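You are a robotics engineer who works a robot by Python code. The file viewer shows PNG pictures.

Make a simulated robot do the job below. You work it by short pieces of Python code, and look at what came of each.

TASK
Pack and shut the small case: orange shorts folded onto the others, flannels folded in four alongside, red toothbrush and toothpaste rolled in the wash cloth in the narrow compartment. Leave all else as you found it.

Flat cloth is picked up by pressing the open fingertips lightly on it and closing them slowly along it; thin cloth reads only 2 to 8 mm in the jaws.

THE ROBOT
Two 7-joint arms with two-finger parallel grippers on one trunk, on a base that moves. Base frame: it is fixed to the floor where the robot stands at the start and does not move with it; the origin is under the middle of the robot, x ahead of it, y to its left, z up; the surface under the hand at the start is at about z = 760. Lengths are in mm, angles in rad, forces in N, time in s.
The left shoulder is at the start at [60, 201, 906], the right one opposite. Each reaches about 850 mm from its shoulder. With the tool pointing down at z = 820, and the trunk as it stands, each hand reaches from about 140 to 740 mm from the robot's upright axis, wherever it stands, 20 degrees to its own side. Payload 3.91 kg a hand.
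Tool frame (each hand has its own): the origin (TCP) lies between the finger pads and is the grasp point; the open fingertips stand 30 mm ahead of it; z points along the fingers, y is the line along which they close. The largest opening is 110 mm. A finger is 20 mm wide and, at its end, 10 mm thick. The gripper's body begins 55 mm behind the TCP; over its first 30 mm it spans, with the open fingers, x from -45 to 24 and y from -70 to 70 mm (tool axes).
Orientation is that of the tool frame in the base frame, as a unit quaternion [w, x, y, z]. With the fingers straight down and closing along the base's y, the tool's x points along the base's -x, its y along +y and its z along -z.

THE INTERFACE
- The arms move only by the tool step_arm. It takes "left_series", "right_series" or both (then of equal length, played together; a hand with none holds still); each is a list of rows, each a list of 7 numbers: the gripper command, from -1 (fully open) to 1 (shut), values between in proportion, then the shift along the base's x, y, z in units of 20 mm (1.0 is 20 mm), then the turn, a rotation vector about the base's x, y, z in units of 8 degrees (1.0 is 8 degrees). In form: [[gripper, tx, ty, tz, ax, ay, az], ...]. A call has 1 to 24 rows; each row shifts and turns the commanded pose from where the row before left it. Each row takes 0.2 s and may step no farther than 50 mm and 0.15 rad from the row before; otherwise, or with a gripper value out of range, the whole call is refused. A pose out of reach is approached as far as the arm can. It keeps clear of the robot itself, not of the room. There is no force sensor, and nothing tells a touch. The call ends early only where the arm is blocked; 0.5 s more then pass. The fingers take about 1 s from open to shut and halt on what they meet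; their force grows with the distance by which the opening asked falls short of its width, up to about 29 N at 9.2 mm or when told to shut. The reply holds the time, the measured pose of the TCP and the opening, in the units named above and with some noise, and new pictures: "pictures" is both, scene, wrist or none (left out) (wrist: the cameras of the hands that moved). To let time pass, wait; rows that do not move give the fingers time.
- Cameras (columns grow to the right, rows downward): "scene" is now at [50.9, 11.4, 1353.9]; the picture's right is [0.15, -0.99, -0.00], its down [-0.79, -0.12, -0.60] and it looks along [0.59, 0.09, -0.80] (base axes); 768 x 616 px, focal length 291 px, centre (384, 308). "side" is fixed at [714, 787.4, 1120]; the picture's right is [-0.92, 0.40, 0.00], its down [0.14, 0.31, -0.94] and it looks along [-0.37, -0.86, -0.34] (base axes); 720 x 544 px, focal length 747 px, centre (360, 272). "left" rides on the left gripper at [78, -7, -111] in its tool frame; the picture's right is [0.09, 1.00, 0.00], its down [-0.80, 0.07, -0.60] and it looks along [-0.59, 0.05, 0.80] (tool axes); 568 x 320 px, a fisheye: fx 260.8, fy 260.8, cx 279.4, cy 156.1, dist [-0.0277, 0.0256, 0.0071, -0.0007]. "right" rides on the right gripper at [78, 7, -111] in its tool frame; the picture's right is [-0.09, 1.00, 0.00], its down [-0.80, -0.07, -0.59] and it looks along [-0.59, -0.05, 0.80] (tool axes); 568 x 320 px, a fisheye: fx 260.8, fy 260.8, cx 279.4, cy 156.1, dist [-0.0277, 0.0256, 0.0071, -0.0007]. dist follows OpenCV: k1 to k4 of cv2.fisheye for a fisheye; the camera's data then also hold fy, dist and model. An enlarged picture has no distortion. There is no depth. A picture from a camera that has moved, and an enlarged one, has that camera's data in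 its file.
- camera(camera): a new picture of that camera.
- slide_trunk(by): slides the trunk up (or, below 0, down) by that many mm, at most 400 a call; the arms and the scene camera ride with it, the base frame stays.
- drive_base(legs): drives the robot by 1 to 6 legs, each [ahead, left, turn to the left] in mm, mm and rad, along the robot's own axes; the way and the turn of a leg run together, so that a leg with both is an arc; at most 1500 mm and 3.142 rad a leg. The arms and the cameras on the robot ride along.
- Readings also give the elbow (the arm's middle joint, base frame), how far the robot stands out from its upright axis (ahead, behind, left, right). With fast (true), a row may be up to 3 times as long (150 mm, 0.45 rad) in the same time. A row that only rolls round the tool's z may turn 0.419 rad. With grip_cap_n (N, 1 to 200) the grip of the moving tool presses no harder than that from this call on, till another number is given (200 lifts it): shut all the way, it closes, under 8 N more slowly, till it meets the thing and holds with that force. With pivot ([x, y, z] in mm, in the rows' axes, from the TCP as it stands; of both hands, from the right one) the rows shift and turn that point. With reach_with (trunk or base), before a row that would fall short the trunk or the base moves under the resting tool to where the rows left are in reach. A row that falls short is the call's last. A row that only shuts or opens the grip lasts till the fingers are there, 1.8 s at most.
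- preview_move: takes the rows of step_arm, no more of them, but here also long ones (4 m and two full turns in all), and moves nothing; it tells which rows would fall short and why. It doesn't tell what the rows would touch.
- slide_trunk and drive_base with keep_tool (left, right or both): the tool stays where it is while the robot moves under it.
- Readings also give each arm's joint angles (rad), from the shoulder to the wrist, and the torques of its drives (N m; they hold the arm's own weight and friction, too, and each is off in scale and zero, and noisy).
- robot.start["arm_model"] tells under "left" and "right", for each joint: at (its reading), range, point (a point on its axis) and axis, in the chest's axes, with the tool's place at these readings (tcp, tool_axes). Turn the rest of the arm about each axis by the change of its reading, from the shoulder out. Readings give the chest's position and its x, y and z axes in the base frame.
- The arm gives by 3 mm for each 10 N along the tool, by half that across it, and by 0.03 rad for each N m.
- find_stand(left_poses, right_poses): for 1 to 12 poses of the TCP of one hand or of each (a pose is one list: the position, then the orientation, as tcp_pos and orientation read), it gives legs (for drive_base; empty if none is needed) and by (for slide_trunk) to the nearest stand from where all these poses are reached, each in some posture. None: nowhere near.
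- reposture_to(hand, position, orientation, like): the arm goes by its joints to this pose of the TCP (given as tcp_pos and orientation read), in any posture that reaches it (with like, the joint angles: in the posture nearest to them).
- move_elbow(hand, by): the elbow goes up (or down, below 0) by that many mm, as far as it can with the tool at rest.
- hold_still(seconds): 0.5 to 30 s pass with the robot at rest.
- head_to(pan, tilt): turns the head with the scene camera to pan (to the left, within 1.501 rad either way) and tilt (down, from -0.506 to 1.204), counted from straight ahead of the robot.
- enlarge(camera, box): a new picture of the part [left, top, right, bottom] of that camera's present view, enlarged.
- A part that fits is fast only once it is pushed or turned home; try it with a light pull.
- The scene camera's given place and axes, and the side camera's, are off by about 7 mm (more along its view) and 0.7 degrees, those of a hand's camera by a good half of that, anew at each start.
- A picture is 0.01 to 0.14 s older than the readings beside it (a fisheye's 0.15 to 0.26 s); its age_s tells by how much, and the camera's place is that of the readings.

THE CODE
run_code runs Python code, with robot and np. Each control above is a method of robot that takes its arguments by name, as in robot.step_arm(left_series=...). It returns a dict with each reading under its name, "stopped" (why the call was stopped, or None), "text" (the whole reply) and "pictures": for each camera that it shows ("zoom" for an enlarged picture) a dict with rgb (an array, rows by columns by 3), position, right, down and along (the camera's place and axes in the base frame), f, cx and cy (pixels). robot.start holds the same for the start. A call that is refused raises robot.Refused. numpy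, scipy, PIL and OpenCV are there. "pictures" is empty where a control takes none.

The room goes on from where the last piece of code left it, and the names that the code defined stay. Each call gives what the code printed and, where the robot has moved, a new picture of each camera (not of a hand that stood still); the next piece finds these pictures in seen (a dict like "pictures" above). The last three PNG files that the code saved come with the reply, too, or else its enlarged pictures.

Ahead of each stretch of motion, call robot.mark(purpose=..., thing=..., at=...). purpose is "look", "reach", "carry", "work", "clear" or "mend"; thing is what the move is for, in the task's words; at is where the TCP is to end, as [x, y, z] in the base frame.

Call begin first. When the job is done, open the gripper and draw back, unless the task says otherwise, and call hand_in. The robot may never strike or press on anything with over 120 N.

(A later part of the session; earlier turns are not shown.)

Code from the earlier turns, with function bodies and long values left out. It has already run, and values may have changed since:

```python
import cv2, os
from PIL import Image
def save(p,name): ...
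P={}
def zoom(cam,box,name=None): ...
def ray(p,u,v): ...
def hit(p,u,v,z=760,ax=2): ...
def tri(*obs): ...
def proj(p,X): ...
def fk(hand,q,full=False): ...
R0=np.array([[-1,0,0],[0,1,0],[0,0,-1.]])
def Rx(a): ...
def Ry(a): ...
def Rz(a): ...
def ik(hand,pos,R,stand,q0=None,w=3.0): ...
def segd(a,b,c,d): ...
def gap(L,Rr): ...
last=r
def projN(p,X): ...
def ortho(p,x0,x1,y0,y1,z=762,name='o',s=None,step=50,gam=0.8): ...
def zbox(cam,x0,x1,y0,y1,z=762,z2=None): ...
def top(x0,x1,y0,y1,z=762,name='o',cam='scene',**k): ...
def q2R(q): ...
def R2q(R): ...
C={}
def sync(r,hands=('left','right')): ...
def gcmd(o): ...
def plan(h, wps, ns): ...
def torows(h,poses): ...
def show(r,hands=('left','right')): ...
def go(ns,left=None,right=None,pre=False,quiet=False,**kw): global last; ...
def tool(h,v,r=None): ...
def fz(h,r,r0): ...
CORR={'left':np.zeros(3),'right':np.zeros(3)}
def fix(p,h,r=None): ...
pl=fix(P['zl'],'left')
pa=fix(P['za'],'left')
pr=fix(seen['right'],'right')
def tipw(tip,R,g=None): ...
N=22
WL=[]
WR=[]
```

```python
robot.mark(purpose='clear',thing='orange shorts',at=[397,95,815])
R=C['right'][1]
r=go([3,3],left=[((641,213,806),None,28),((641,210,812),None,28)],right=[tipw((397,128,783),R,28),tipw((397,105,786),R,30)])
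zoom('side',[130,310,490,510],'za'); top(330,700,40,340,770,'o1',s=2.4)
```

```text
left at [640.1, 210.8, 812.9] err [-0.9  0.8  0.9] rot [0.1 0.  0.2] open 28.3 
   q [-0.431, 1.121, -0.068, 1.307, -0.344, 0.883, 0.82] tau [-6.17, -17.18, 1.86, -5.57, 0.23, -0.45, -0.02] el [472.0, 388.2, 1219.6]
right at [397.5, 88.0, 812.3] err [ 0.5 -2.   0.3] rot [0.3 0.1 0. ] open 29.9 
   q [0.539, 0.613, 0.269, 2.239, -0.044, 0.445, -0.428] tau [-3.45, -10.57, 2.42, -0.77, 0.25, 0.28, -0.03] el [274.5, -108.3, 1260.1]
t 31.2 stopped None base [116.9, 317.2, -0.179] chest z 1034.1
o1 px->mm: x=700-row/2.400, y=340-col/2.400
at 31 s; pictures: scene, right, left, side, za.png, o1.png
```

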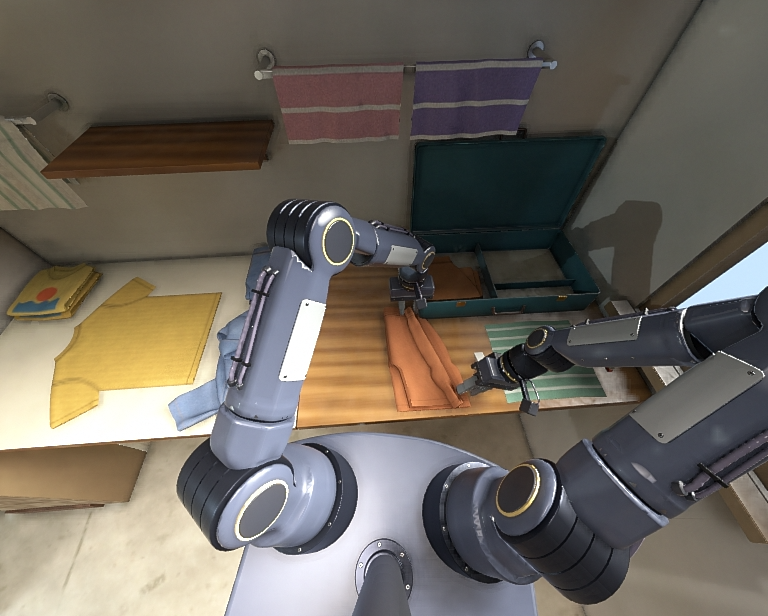

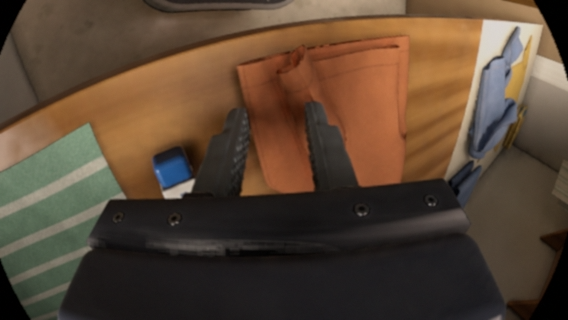

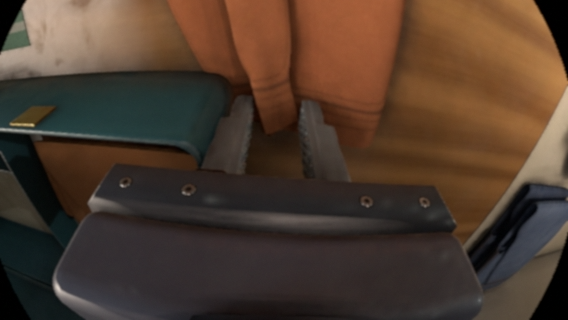

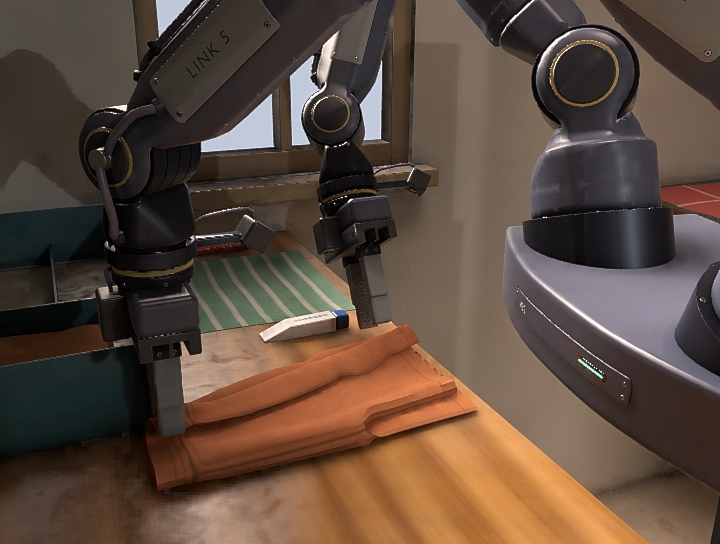

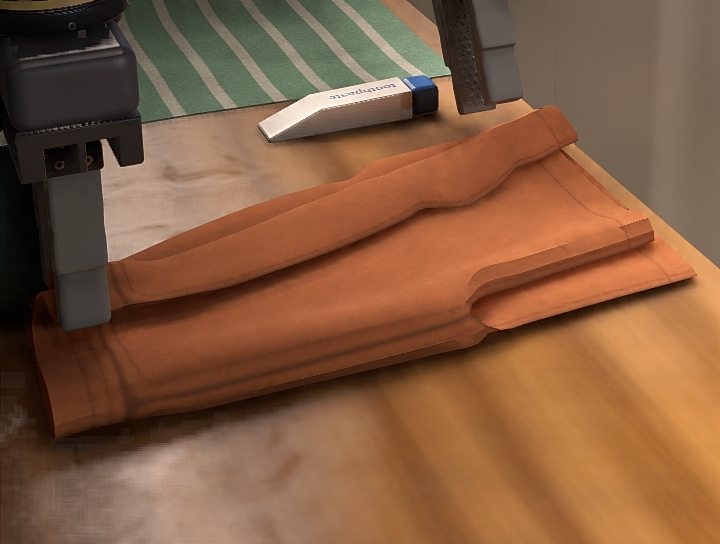

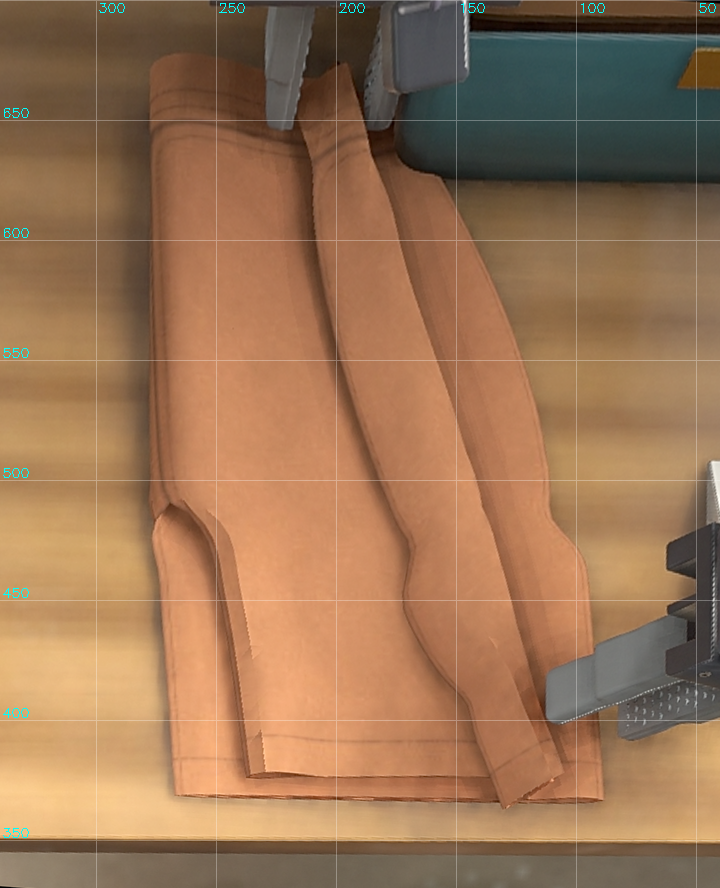

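```python
def drive_to(x,y,h,**kw):
    global last
    bx,by,bh=last['robot x, y, heading']; th=h-bh
    d=Rz(-np.degrees(bh))[:2,:2]@np.array([x-bx,y-by])
    V=np.eye(2) if abs(th)<1e-6 else np.array([[np.sin(th),-(1-np.cos(th))],[1-np.cos(th),np.sin(th)]])/th
    a=np.linalg.solve(V,d); old=last
    r=robot.drive_base(legs=[[float(a[0]),float(a[1]),float(th)]],**kw); last=r; sync(r); show(r); return r
def trunk(by,**kw):
    global last
    r=robot.slide_trunk(by=by,**kw); last=r; sync(r); return r
RL=Rx(-8)@Rz(-90)@R0; RR=Rx(8)@Rz(90)@R0
print(RL[:,2],RR[:,2],(Ry(-20)@RL)[:,2])
def chk(stand,seq):
    ql=qr=None
    for n,pl,Rl,pr,Rr in seq:
        L=ik('left',np.array(pl)-30*Rl[:,2],Rl,stand,ql);R=ik('right',np.array(pr)-30*Rr[:,2],Rr,stand,qr);ql=L['q'];qr=R['q']
        print('  ',n,round(L['err']),round(R['err']),'gap',round(gap(L,R)),np.round(ql,1),np.round(qr,1))
seq=[('pinch',(520,265,765),RL,(520,135,765),RR),('lift',(630,255,1020),Ry(-15)@RL,(630,125,1020),Ry(-15)@RR),('bay',(830,140,950),Ry(-20)@RL,(830,10,950),Ry(-20)@RR),('end',(700,140,805),Ry(-20)@RL,(700,10,805),Ry(-20)@RR)]
seq2=[('pink',(856,445,1296),Ry(-50)@Rz(-90)@R0,(856,245,1296),Ry(-50)@Rz(90)@R0),('purple',(856,180,1296),Ry(-50)@Rz(-90)@R0,(856,-22,1296),Ry(-50)@Rz(90)@R0)]
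for st in [(155,150,0,240),(190,170,0,240),(155,150,0,170)]:
    print(st); chk(st,seq); chk(st,seq2)
```

```text
[ 0.  -0.1 -1. ] [ 0.   0.1 -1. ] [ 0.3 -0.1 -0.9]
(155, 150, 0, 240)
   pinch 0 0 gap 28 [-0.2  1.1 -0.2  2.  -0.6  0.  -0.8] [-0.4  1.2 -0.1  1.9 -0.7  0.1 -0.5]
   lift 0 0 gap 28 [-0.4  0.5 -0.1  1.9 -0.4  0.6 -1.1] [-0.5  0.6 -0.1  1.8 -0.4  0.6 -0.8]
   bay 0 0 gap 28 [-0.4  1.1 -0.1  1.  -0.3  0.7 -1.1] [-0.1  1.  -0.1  1.2 -0.2  0.6 -1.4]
   end 0 0 gap 28 [-0.5  1.2 -0.3  1.6 -0.5  0.1 -0.7] [-0.1  1.1 -0.2  1.7 -0.2  0.  -1.4]
   pink 0 0 gap 70 [-0.1  0.5 -0.   1.1 -0.3  0.7 -1.6] [-0.7  1.  -0.1  0.6 -0.8  1.1 -0.9]
   purple 0 0 gap 72 [-0.5  0.7  0.   1.  -0.8  0.9 -0.9] [-0.4  0.5 -0.2  1.1 -0.5  0.7 -1.2]
(190, 170, 0, 240)
   pinch 0 0 gap 28 [-0.3  1.2 -0.3  2.1 -0.3 -0.1 -1.1] [-0.5  1.2 -0.2  2.1 -0.3 -0.  -0.8]
   lift 0 0 gap 28 [-0.5  0.4 -0.2  2.  -0.4  0.5 -1. ] [-0.6  0.5 -0.2  2.  -0.4  0.5 -0.9]
   bay 0 0 gap 28 [-0.5  1.1 -0.2  1.2 -0.2  0.6 -1.1] [-0.2  0.9 -0.2  1.4 -0.   0.5 -1.6]
   end 0 0 gap 28 [-0.6  1.3 -0.4  1.7 -0.3  0.  -0.8] [-0.1  1.  -0.2  1.9 -0.1 -0.1 -1.6]
   pink 0 0 gap 70 [-0.1  0.3 -0.   1.3 -0.4  0.7 -1.5] [-0.7  0.8 -0.   0.9 -0.8  1.  -0.7]
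   purple 0 0 gap 72 [-0.6  0.6  0.   1.1 -0.9  0.9 -0.8] [-0.4  0.4 -0.1  1.3 -0.6  0.7 -1.2]
(155, 150, 0, 170)
   pinch 0 0 gap 28 [-0.1  0.9 -0.1  2.1 -0.8  0.2 -0.7] [-0.4  1.  -0.   2.  -0.6  0.3 -0.6]
   lift 0 0 gap 28 [-0.3  0.4  0.   1.8 -0.4  0.8 -1.1] [-0.5  0.5 -0.   1.7 -0.4  0.8 -0.9]
   bay 0 0 gap 28 [-0.4  1.1  0.   1.  -0.4  0.9 -1.1] [-0.1  0.9 -0.1  1.2 -0.3  0.8 -1.4]
   end 0 0 gap 28 [-0.4  1.1 -0.1  1.6 -0.9  0.3 -0.4] [-0.1  0.9 -0.2  1.8 -0.5  0.2 -1.1]
   pink 0 8 gap 74 [-0.1  0.5 -0.   0.8 -0.3  1.  -1.6] [-0.7  1.2 -0.1  0.1 -0.6  1.3 -1.1]
   purple 0 0 gap 72 [-0.6  0.8 -0.   0.7 -0.7  1.1 -1.1] [-0.4  0.6 -0.2  0.9 -0.4  1.  -1.3]
at 31 s; pictures: none, as the robot has not moved
```

```python
s=seen['scene']; sd=seen['side']; im=sd['rgb'].copy()
pts=[(310,441),(340,434),(372,433),(410,437),(450,449),(490,467)]
for z,c in((810,(255,0,0)),(850,(0,255,0)),(890,(0,0,255))):
    X=[hit(s,u,v,z) for u,v in pts]
    loc=[(Rz(10.26)@(x-np.array([116.9,317.2,0])))[:2] for x in X]; print(z,np.array(loc).round().tolist())
    for x in X: cv2.circle(im,tuple(int(a) for a in proj(sd,x)),3,c,-1)
Image.fromarray(im).save('a.png')
```

```text
810 [[165.0, 177.0], [186.0, 116.0], [195.0, 48.0], [195.0, -35.0], [180.0, -120.0], [154.0, -200.0]]
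850 [[159.0, 167.0], [178.0, 110.0], [186.0, 45.0], [186.0, -32.0], [172.0, -112.0], [148.0, -188.0]]
890 [[152.0, 157.0], [170.0, 103.0], [178.0, 43.0], [178.0, -30.0], [165.0, -105.0], [142.0, -175.0]]
at 31 s; pictures: a.png
```

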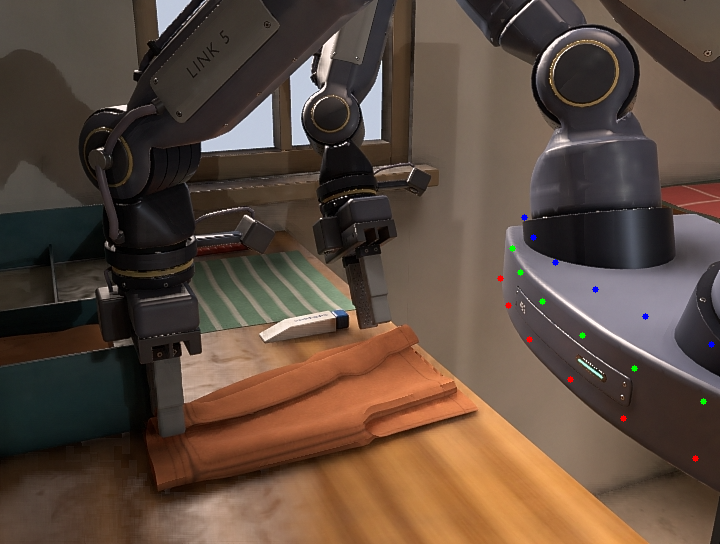

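```python
RS=Rz(105)@R0
Lw=[((636,222,880),Rz(-15)@R0,40),((540,370,900),Rx(-8)@Rz(-90)@R0,60)]
Rw=[((420,130,860),Rx(18)@Rz(28)@R0,60),((500,210,812),RS,110)]
go([5,12],left=Lw,right=Rw,pre=True)
robot.mark(purpose='mend',thing='orange shorts',at=[526,113,798])
r=go([5,12],left=Lw,right=Rw)
zoom('side',[130,310,490,510],'za')
```

```text
left max step 22.7 mm 0.110 rad
right max step 16.6 mm 0.115 rad
every row is in reach
left at [540.5, 372.9, 902.4] err [0.5 2.9 2.4] rot [-0.3 -0.  -0. ] open 59.5 
   q [0.087, 0.504, 0.339, 2.018, -0.562, 0.745, -0.745] tau [-3.59, -10.27, 2.42, -4.12, 0.08, -0.2, -0.04] el [393.1, 589.0, 1312.1]
right at [499.8, 210.3, 812.9] err [-0.2  0.3  0.9] rot [ 0.3  0.  -0. ] open 109.8 
   q [-0.192, 0.887, 0.278, 1.93, -0.901, 0.707, -0.822] tau [-4.1, -13.26, 3.29, -2.09, 0.1, 0.02, -0.06] el [391.2, 35.3, 1255.1]
t 35.9 stopped None base [116.9, 317.2, -0.179] chest z 1037.1
at 36 s; pictures: scene, right, left, side, za.png
```

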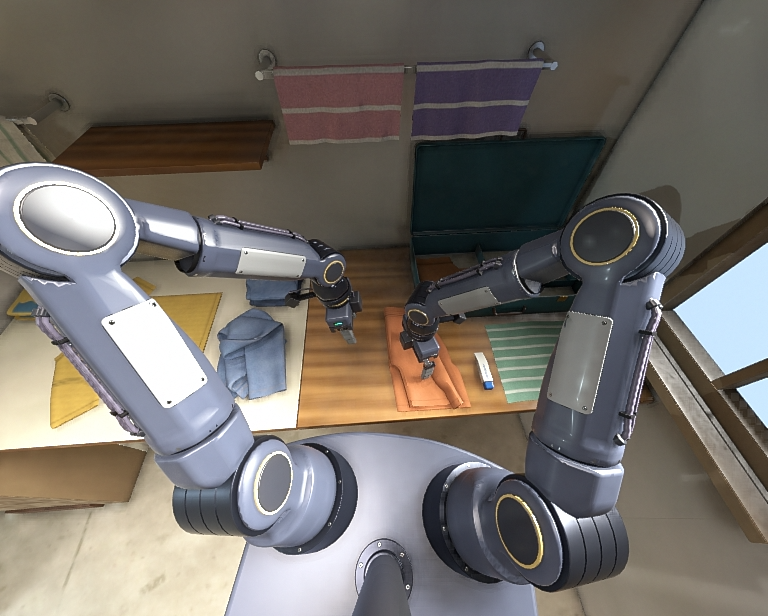

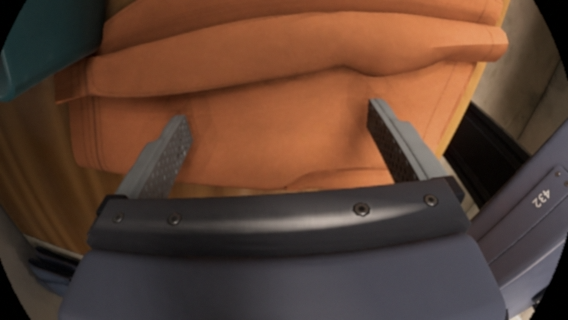

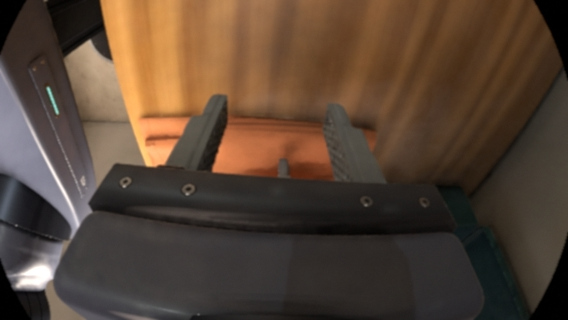

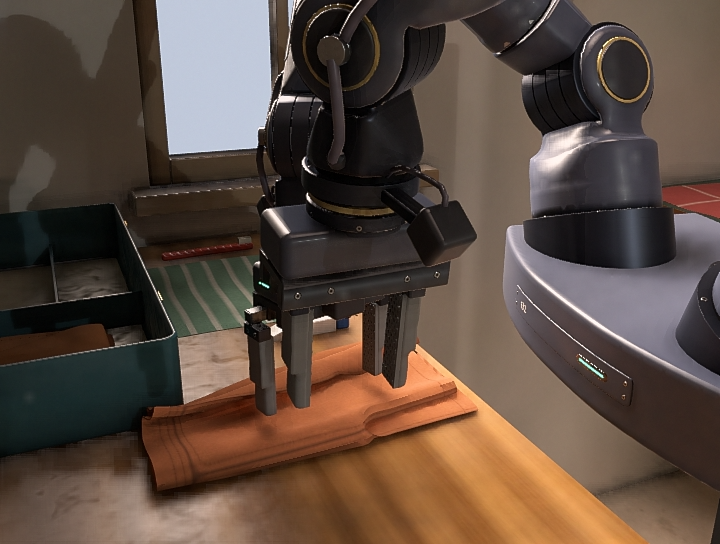

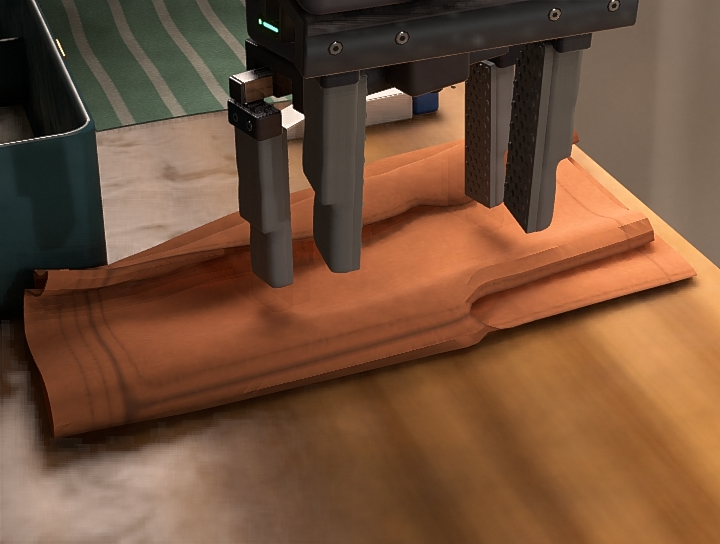

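```python
r0=last
r=go([2,10],right=[((501,207,798.5),),((524,116,797.5),)])
print(fz('right',r,r0))
zoom('side',[130,310,490,510],'za'); top(330,700,40,340,770,'o1',s=2.4)
```

```text
right at [523.5, 115.0, 796.8] err [-0.5 -1.  -0.7] rot [ 0.3  0.  -0. ] open 109.8 
   q [0.042, 0.848, 0.251, 1.89, -0.911, 0.693, -1.084] tau [-5.26, -12.65, 2.54, -2.13, -0.07, 0.0, 0.02] el [376.3, -23.6, 1242.8]
t 38.9 stopped None base [116.9, 317.2, -0.179] chest z 1037.1
[ 0.5  0.8 -1.7]
o1 px->mm: x=700-row/2.400, y=340-col/2.400
at 39 s; pictures: scene, right, side, za.png, o1.png
```

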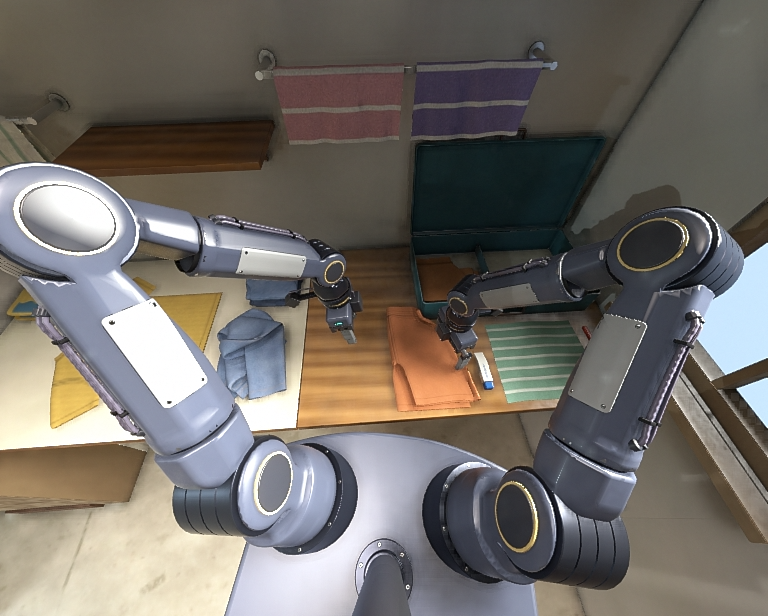

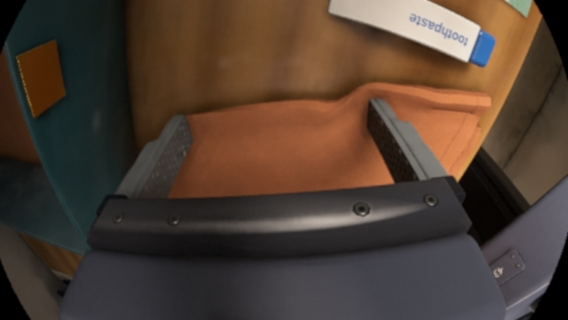

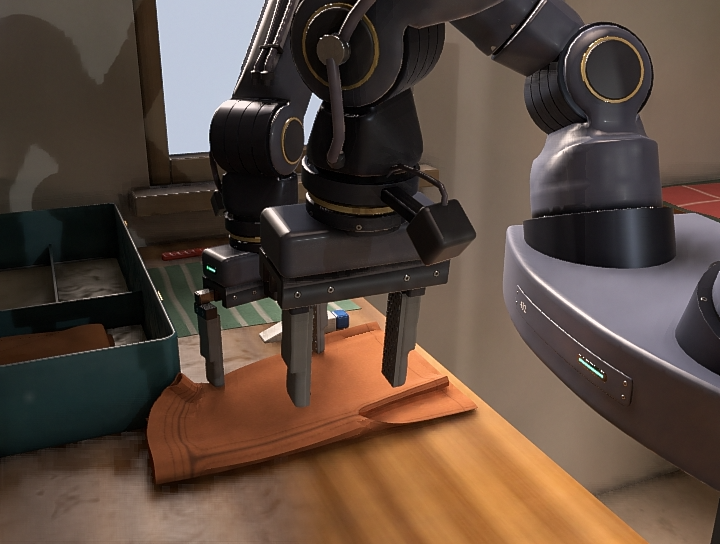

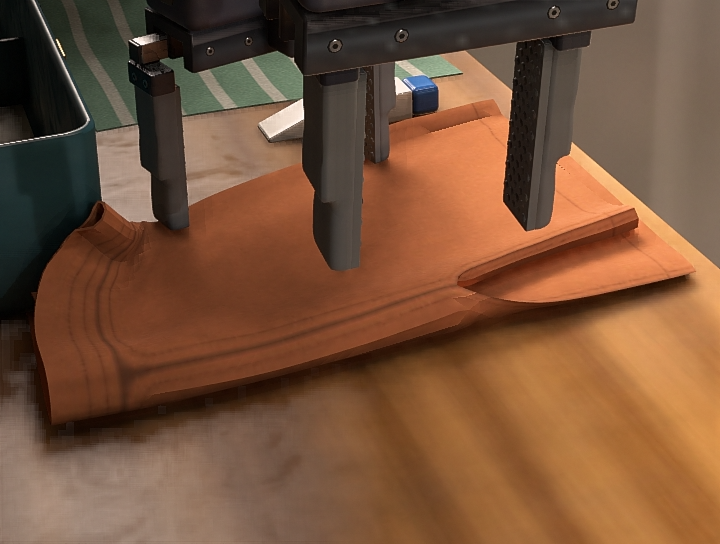

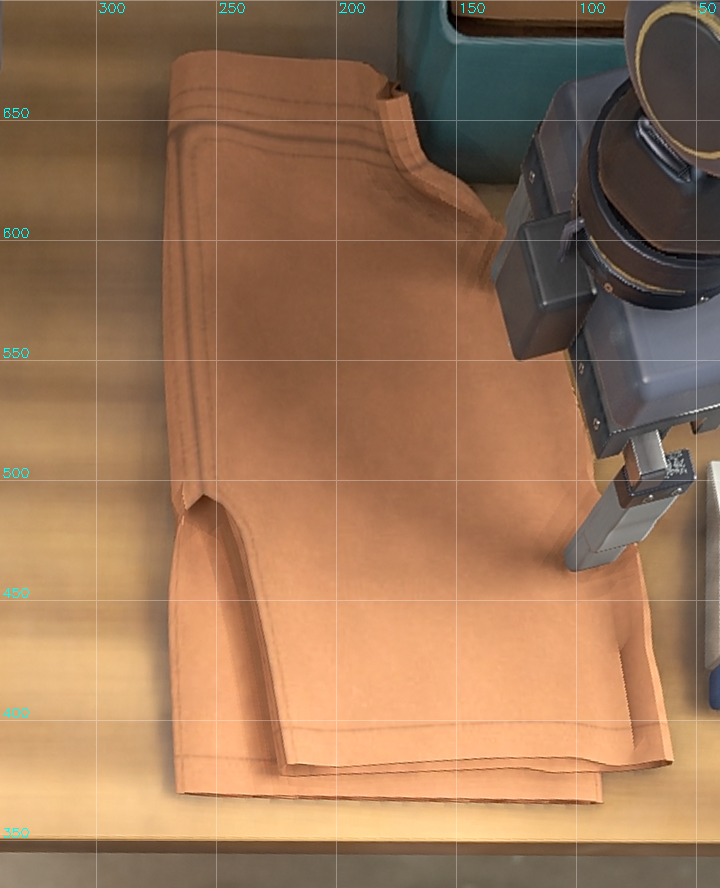

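```python
r=go([1,5],right=[((524,116,796.5),),((518,136,796.5),)])
print(fz('right',r,r0))
zoom('side',[130,310,490,510],'za'); top(330,700,40,340,770,'o1',s=2.4)
```

```text
right at [517.2, 135.1, 796.1] err [-0.8 -0.9 -0.4] rot [ 0.2  0.1 -0. ] open 109.8 
   q [-0.012, 0.862, 0.243, 1.908, -0.922, 0.681, -1.018] tau [-4.9, -12.37, 2.89, -2.18, 0.08, -0.07, -0.01] el [382.9, -9.2, 1245.9]
t 40.5 stopped None base [116.9, 317.2, -0.179] chest z 1037.2
[ 0.6  1.2 -2.5]
o1 px->mm: x=700-row/2.400, y=340-col/2.400
at 41 s; pictures: scene, right, side, za.png, o1.png
```

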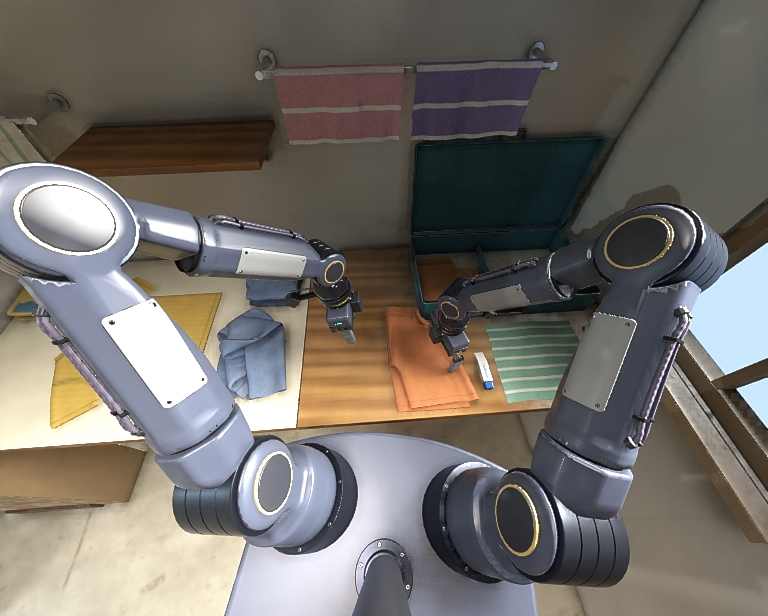

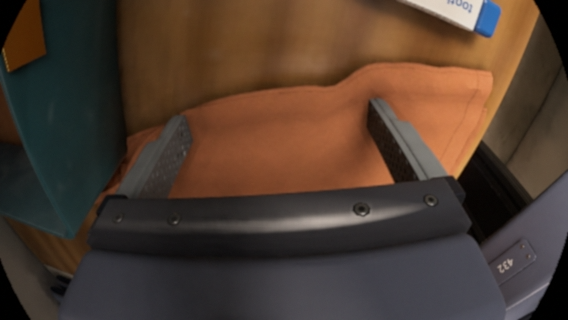

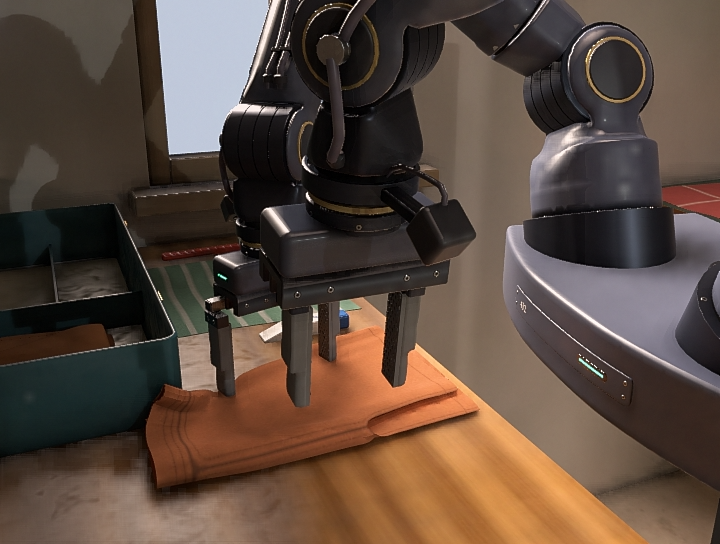

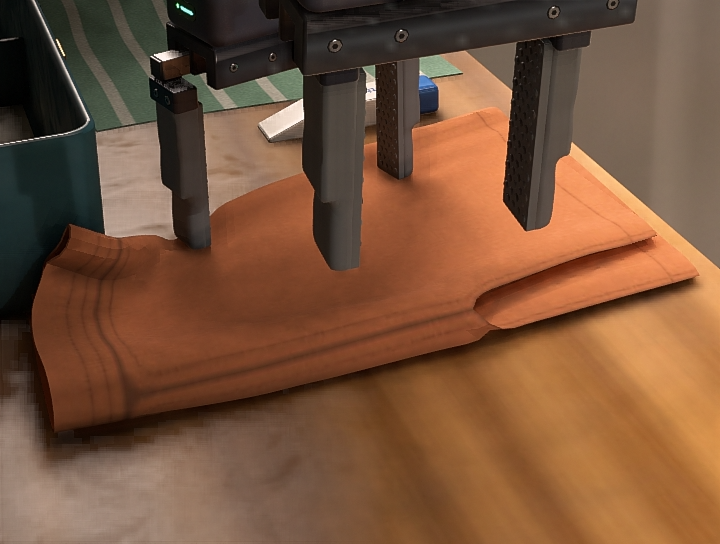

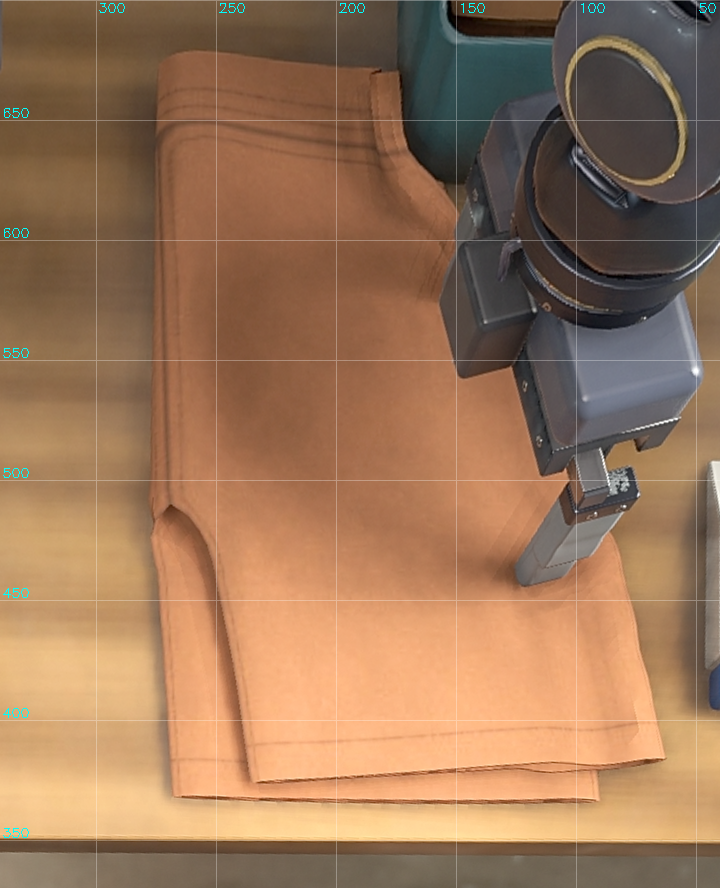

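```python
RL=Rx(-4)@Rz(-90)@R0; RR=Rx(4)@Rz(90)@R0
Lw=[((535,340,880),None,58),tipw((525,261,790),RL,56),tipw((525,259,765),RL,56)]
Rw=[((519,135,808),None,100),tipw((525,139,782),RR,56),tipw((525,139,765),RR,56)]
go([2,6,4],left=Lw,right=Rw,pre=True)
robot.mark(purpose='reach',thing='orange shorts',at=[525,200,795])
r=go([2,6],left=Lw[:2],right=Rw[:2]); r0=r
r=go([4],left=Lw[2:],right=Rw[2:])
print(fz('left',r,r0),fz('right',r,r0))
```

```text
left max step 20.0 mm 0.012 rad
right max step 7.2 mm 0.045 rad
every row is in reach
left at [525.8, 265.3, 821.6] err [0.8 2.2 1.7] rot [-0.1  0.   0.2] open 55.6 
   q [-0.274, 0.867, 0.185, 1.885, -0.728, 0.63, -0.349] tau [-4.26, -13.49, 2.47, -3.05, 0.02, -0.15, -0.05] el [458.4, 469.8, 1265.6]
right at [524.2, 134.6, 811.2] err [-0.8 -2.3 -0.7] rot [-0.1 -0.   0.2] open 56.2 
   q [0.014, 0.82, 0.257, 1.892, -0.796, 0.675, -0.895] tau [-4.71, -13.07, 3.15, -2.67, 0.04, -0.01, 0.01] el [369.5, -16.0, 1249.6]
t 43.0 stopped None base [116.9, 317.2, -0.179] chest z 1035.9
left at [524.4, 261.8, 798.3] err [-0.6  0.7  3.4] rot [-0.1  0.   0.2] open 55.6 
   q [-0.286, 0.93, 0.148, 1.874, -0.759, 0.572, -0.321] tau [-3.64, -12.88, 1.93, -3.04, 0.03, 0.02, -0.1] el [469.1, 455.2, 1254.8]
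right at [524.5, 135.6, 795.5] err [-0.5 -1.3  0.6] rot [-0.1 -0.   0.2] open 56.2 
   q [0.009, 0.86, 0.229, 1.885, -0.824, 0.637, -0.876] tau [-4.75, -12.59, 2.34, -2.1, -0.12, 0.06, 0.0] el [380.4, -14.3, 1241.7]
t 44.3 stopped None base [116.9, 317.2, -0.179] chest z 1036.1
[ 0.7  0.6 -2.2] [-0.7 -0.6 -1.2]
at 44 s; pictures: scene, right, left, side
```

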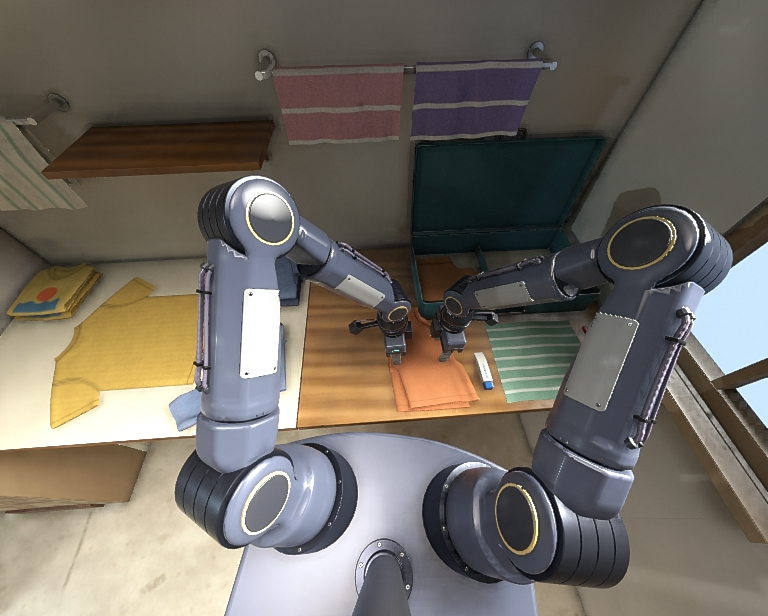

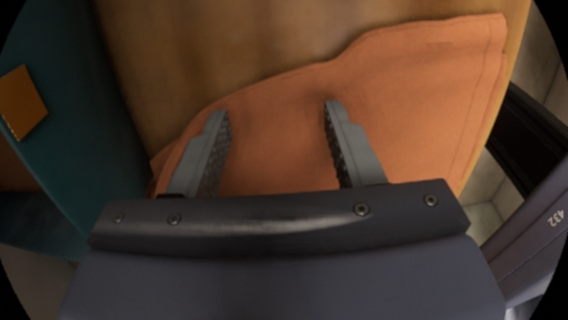

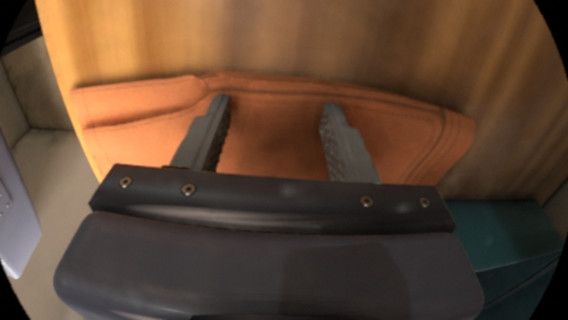

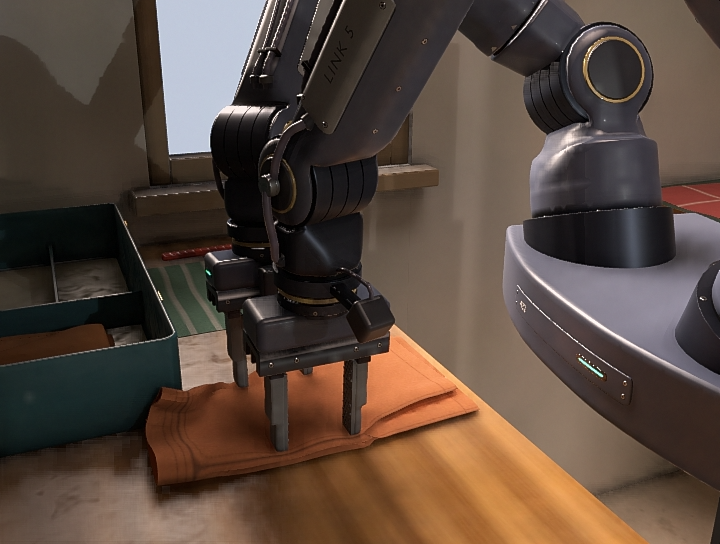

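```python
r=go([1,8,3,1],left=[tipw((525,259,762),RL,55),tipw((545,259,762),RL,14),tipw((546,259,762),RL,0),(None,)],right=[tipw((525,139,762.5),RR,55),tipw((545,139,762.5),RR,14),tipw((546,139,762.5),RR,0),(None,)])
print(fz('left',r,r0),fz('right',r,r0))
zoom('left',[190,0,390,200],'zl'); zoom('right',[190,0,390,200],'zr')
```

```text
left at [544.6, 261.8, 797.6] err [-1.4  0.7  5.7] rot [-0.5 -0.3  0.1] open 9.5 
   q [-0.246, 0.944, 0.164, 1.815, -0.749, 0.604, -0.379] tau [-3.01, -10.25, 0.41, -1.8, -0.18, -0.01, -0.07] el [473.9, 461.3, 1243.8]
right at [544.7, 136.9, 795.3] err [-1.3 -0.   2.9] rot [ 0.1 -0.1  0.1] open 7.2 
   q [0.017, 0.895, 0.248, 1.803, -0.798, 0.679, -0.918] tau [-4.44, -11.68, 2.36, -1.92, -0.08, -0.13, 0.04] el [389.6, -13.1, 1231.9]
t 48.0 stopped None base [116.9, 317.2, -0.179] chest z 1036.2
[ 0.6  1.  -9.2] [-0.3  0.1 -3.7]
at 48 s; pictures: scene, right, left, side, zl.png, zr.png
```

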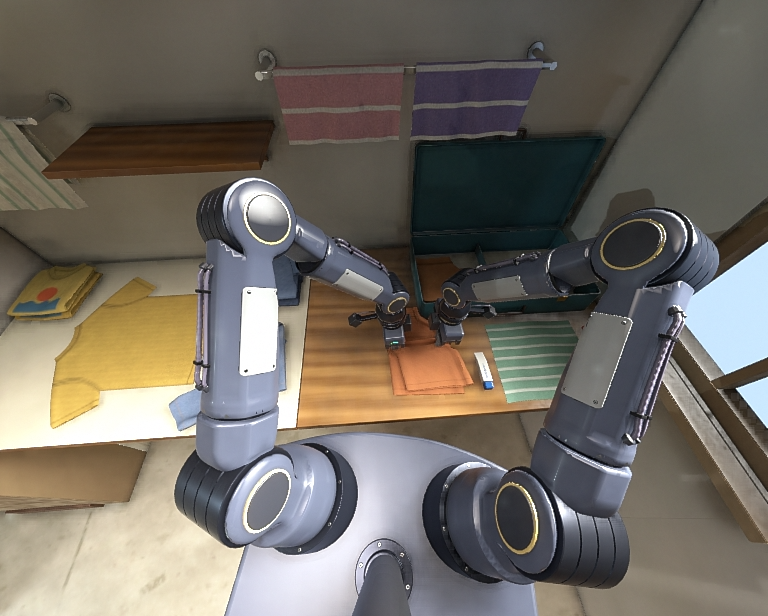

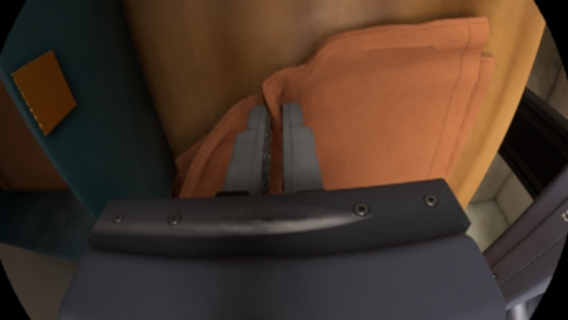

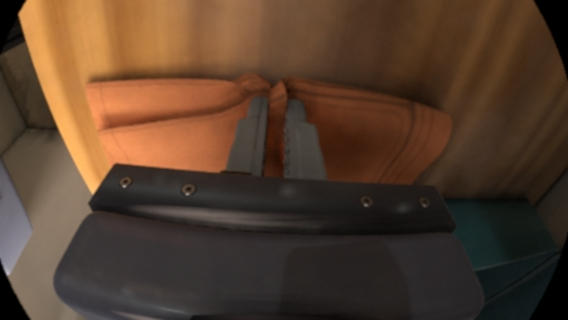

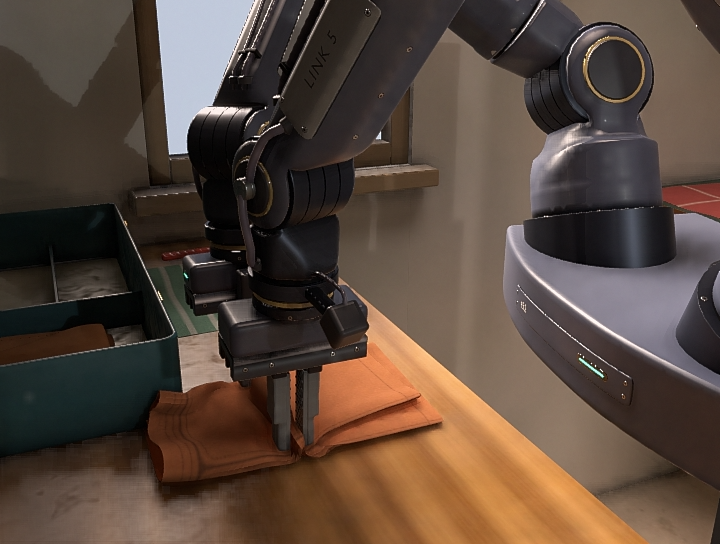

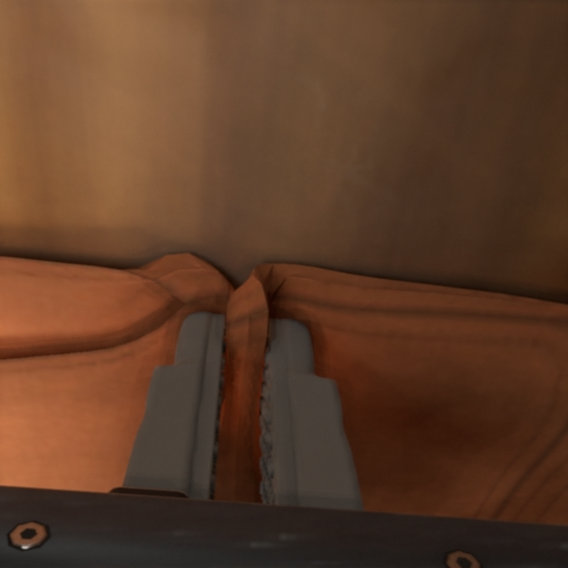

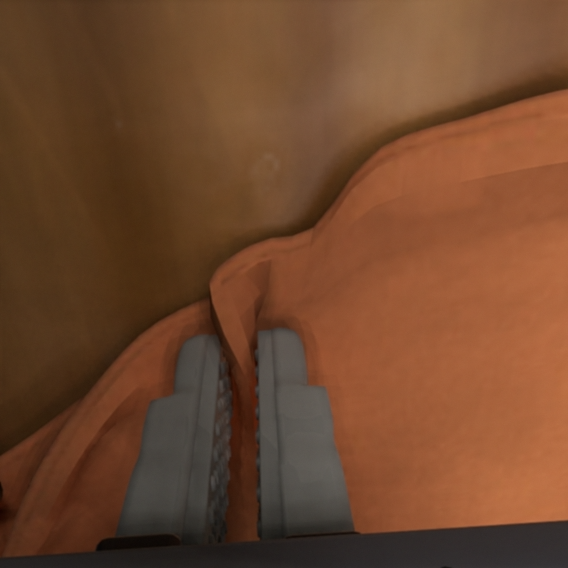

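```python
robot.mark(purpose='carry',thing='orange shorts',at=[700,75,835])
r=go([6],left=[tipw((566,259,815),RL)],right=[tipw((566,139,815),RR)])
print(fz('left',r,r0),fz('right',r,r0))
zoom('side',[130,310,490,510],'za'); zoom('right',[140,0,440,200],'zr')
```

```text
left at [564.7, 262.5, 845.2] err [-1.3  1.4  0.3] rot [-0.5 -0.2  0.1] open 8.8 
   q [-0.211, 0.855, 0.236, 1.756, -0.672, 0.754, -0.473] tau [-4.85, -13.21, 2.01, -4.0, -0.12, -0.04, -0.02] el [464.5, 487.4, 1264.1]
right at [565.2, 136.5, 844.9] err [-0.8 -0.4 -0. ] rot [0.2 0.2 0.1] open 6.7 
   q [0.023, 0.819, 0.321, 1.731, -0.709, 0.834, -0.995] tau [-4.79, -13.91, 3.08, -3.69, -0.12, -0.03, -0.04] el [370.3, -21.7, 1253.2]
t 49.7 stopped None base [116.9, 317.2, -0.179] chest z 1037.0
[ 2.  -1.  -1.3] [ 1.6 -0.4  1.2]
at 50 s; pictures: scene, right, left, side, za.png, zr.png
```

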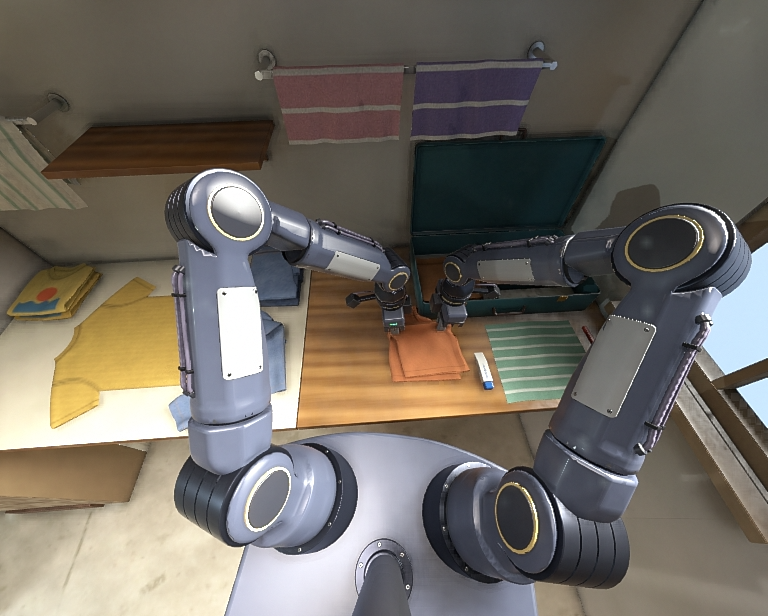

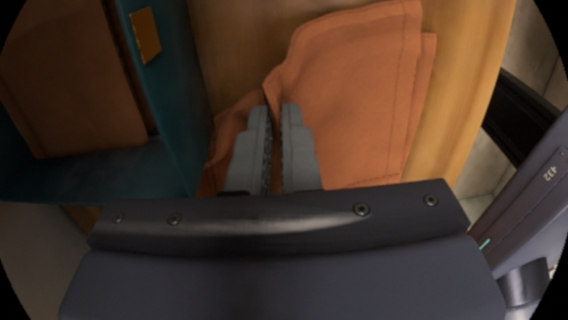

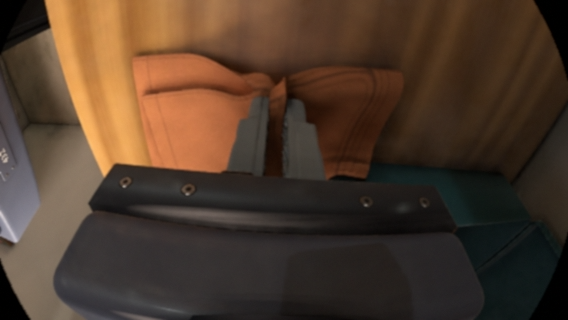

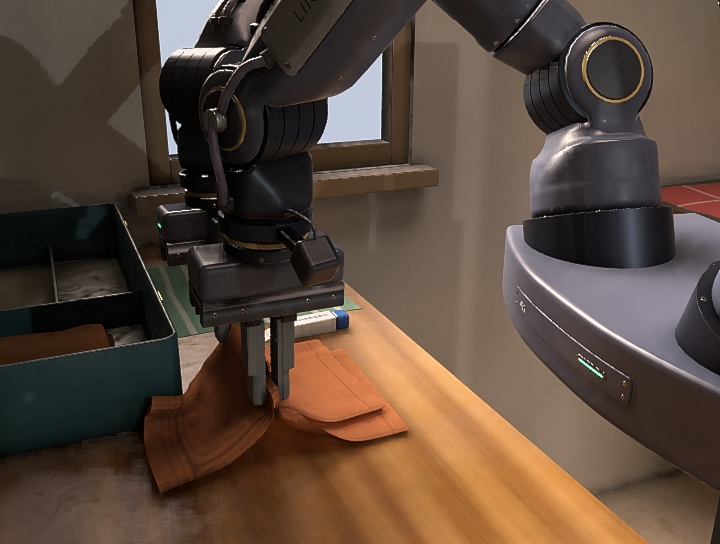

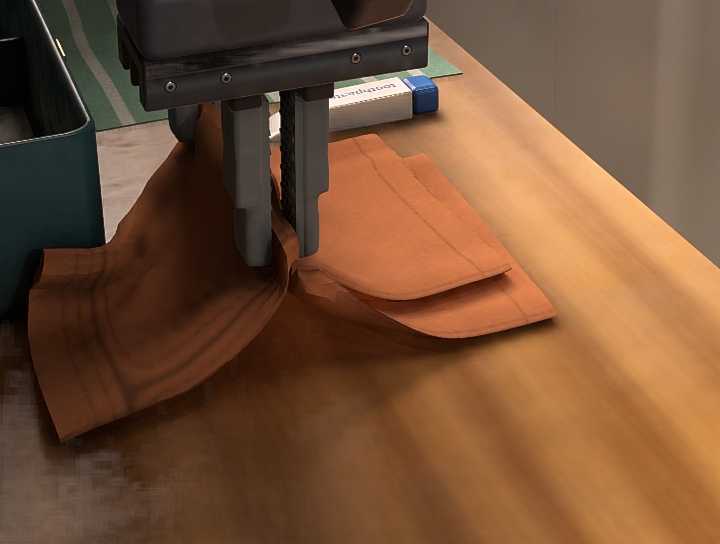

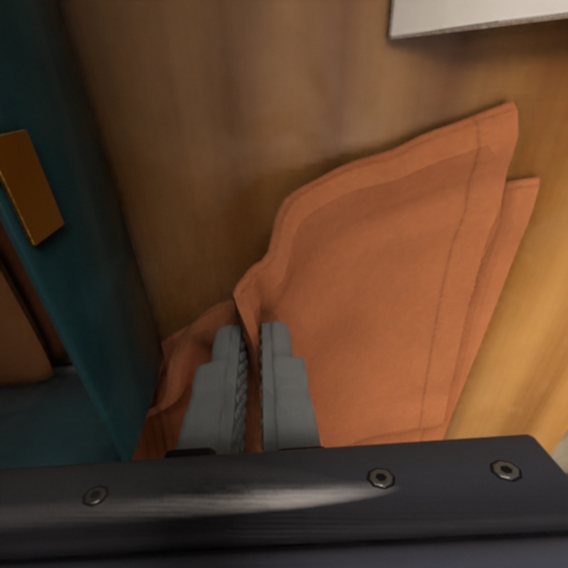

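```python
def bright(k,g=0.55):
    Image.fromarray((255*(P[k]['rgb']/255.)**g).astype('u1')).save(k+'.png')
zoom('side',[220,380,380,480],'za'); bright('za')
zoom('scene',[380,300,480,390],'zb'); bright('zb',.8)
zoom('right',[200,50,320,170],'zr'); bright('zr',.6)
pr=fix(P['zr'],'right')
for X in [(565,118,762),(600,140,762),(625,158,762),(530,100,762),(565,108,815)]: print(X,proj(pr,X))
```

```text
(565, 118, 762) [358.1  70.1]
(600, 140, 762) [177.7 209.8]
(625, 158, 762) [ 68.5 307.3]
(530, 100, 762) [571.3 -67.2]
(565, 108, 815) [348.1 140.8]
at 50 s; pictures: za.png, zb.png, zr.png
```

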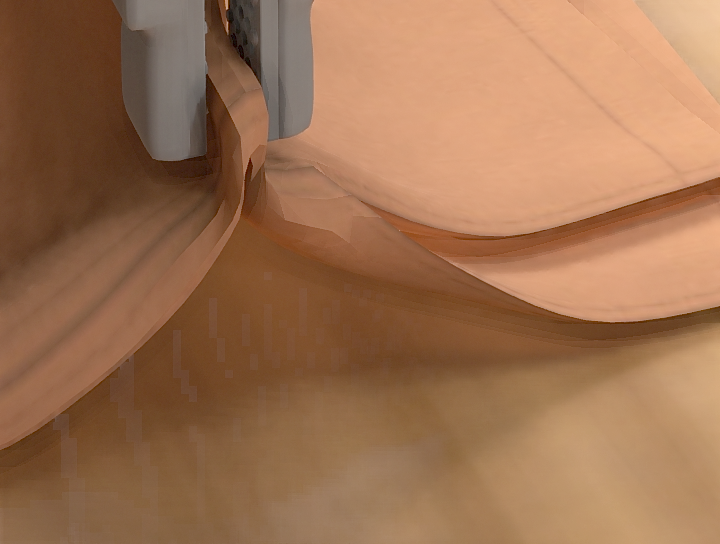

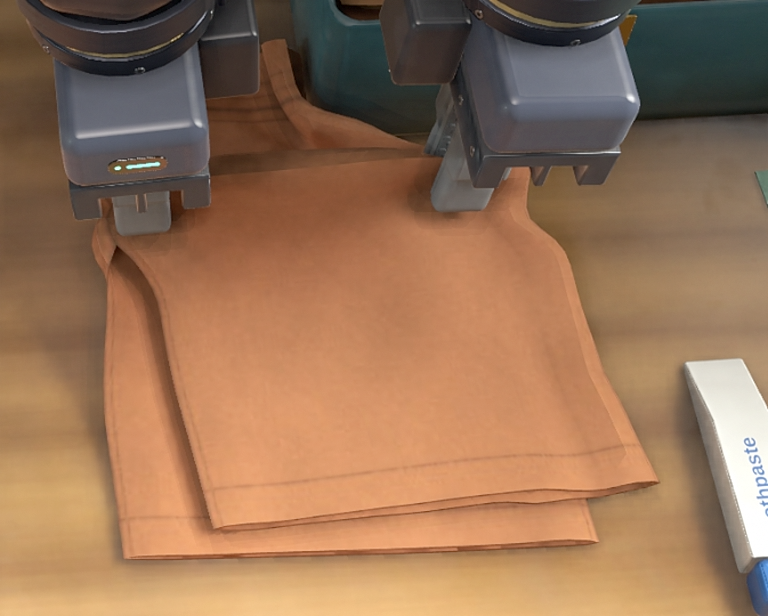

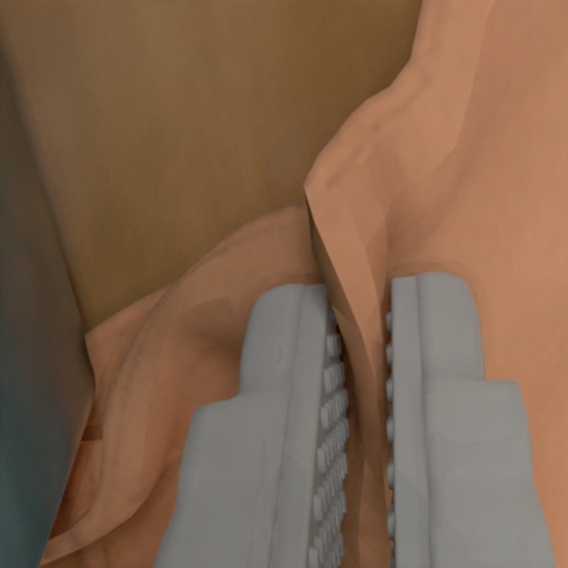

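```python
r1=last
r=go([4,4],left=[tipw((598,268,852),RL),tipw((618,272,895),RL)],right=[tipw((598,148,852),RR),tipw((618,152,895),RR)])
print(fz('left',r,r1),fz('right',r,r1))
zoom('side',[60,230,400,490],'za'); bright('za',.7)
```

```text
left at [615.8, 274.5, 925.3] err [-2.2  0.4  0.4] rot [-0.5 -0.2  0.1] open 8.7 
   q [-0.134, 0.766, 0.339, 1.56, -0.585, 1.021, -0.646] tau [-3.75, -16.1, 2.46, -5.39, -0.23, 0.61, -0.12] el [451.4, 517.4, 1274.1]
right at [618.1, 149.1, 923.4] err [ 0.1 -0.8 -1.5] rot [0.1 0.2 0.1] open 6.7 
   q [-0.04, 0.801, 0.391, 1.466, -0.607, 1.11, -1.086] tau [-4.97, -15.82, 3.74, -4.65, 0.06, 0.09, -0.06] el [369.4, -4.7, 1257.9]
t 51.6 stopped None base [116.9, 317.2, -0.179] chest z 1036.6
[-0.4  3.4  6.2] [-0.2 -0.7  4.3]
at 52 s; pictures: scene, right, left, side, za.png
```

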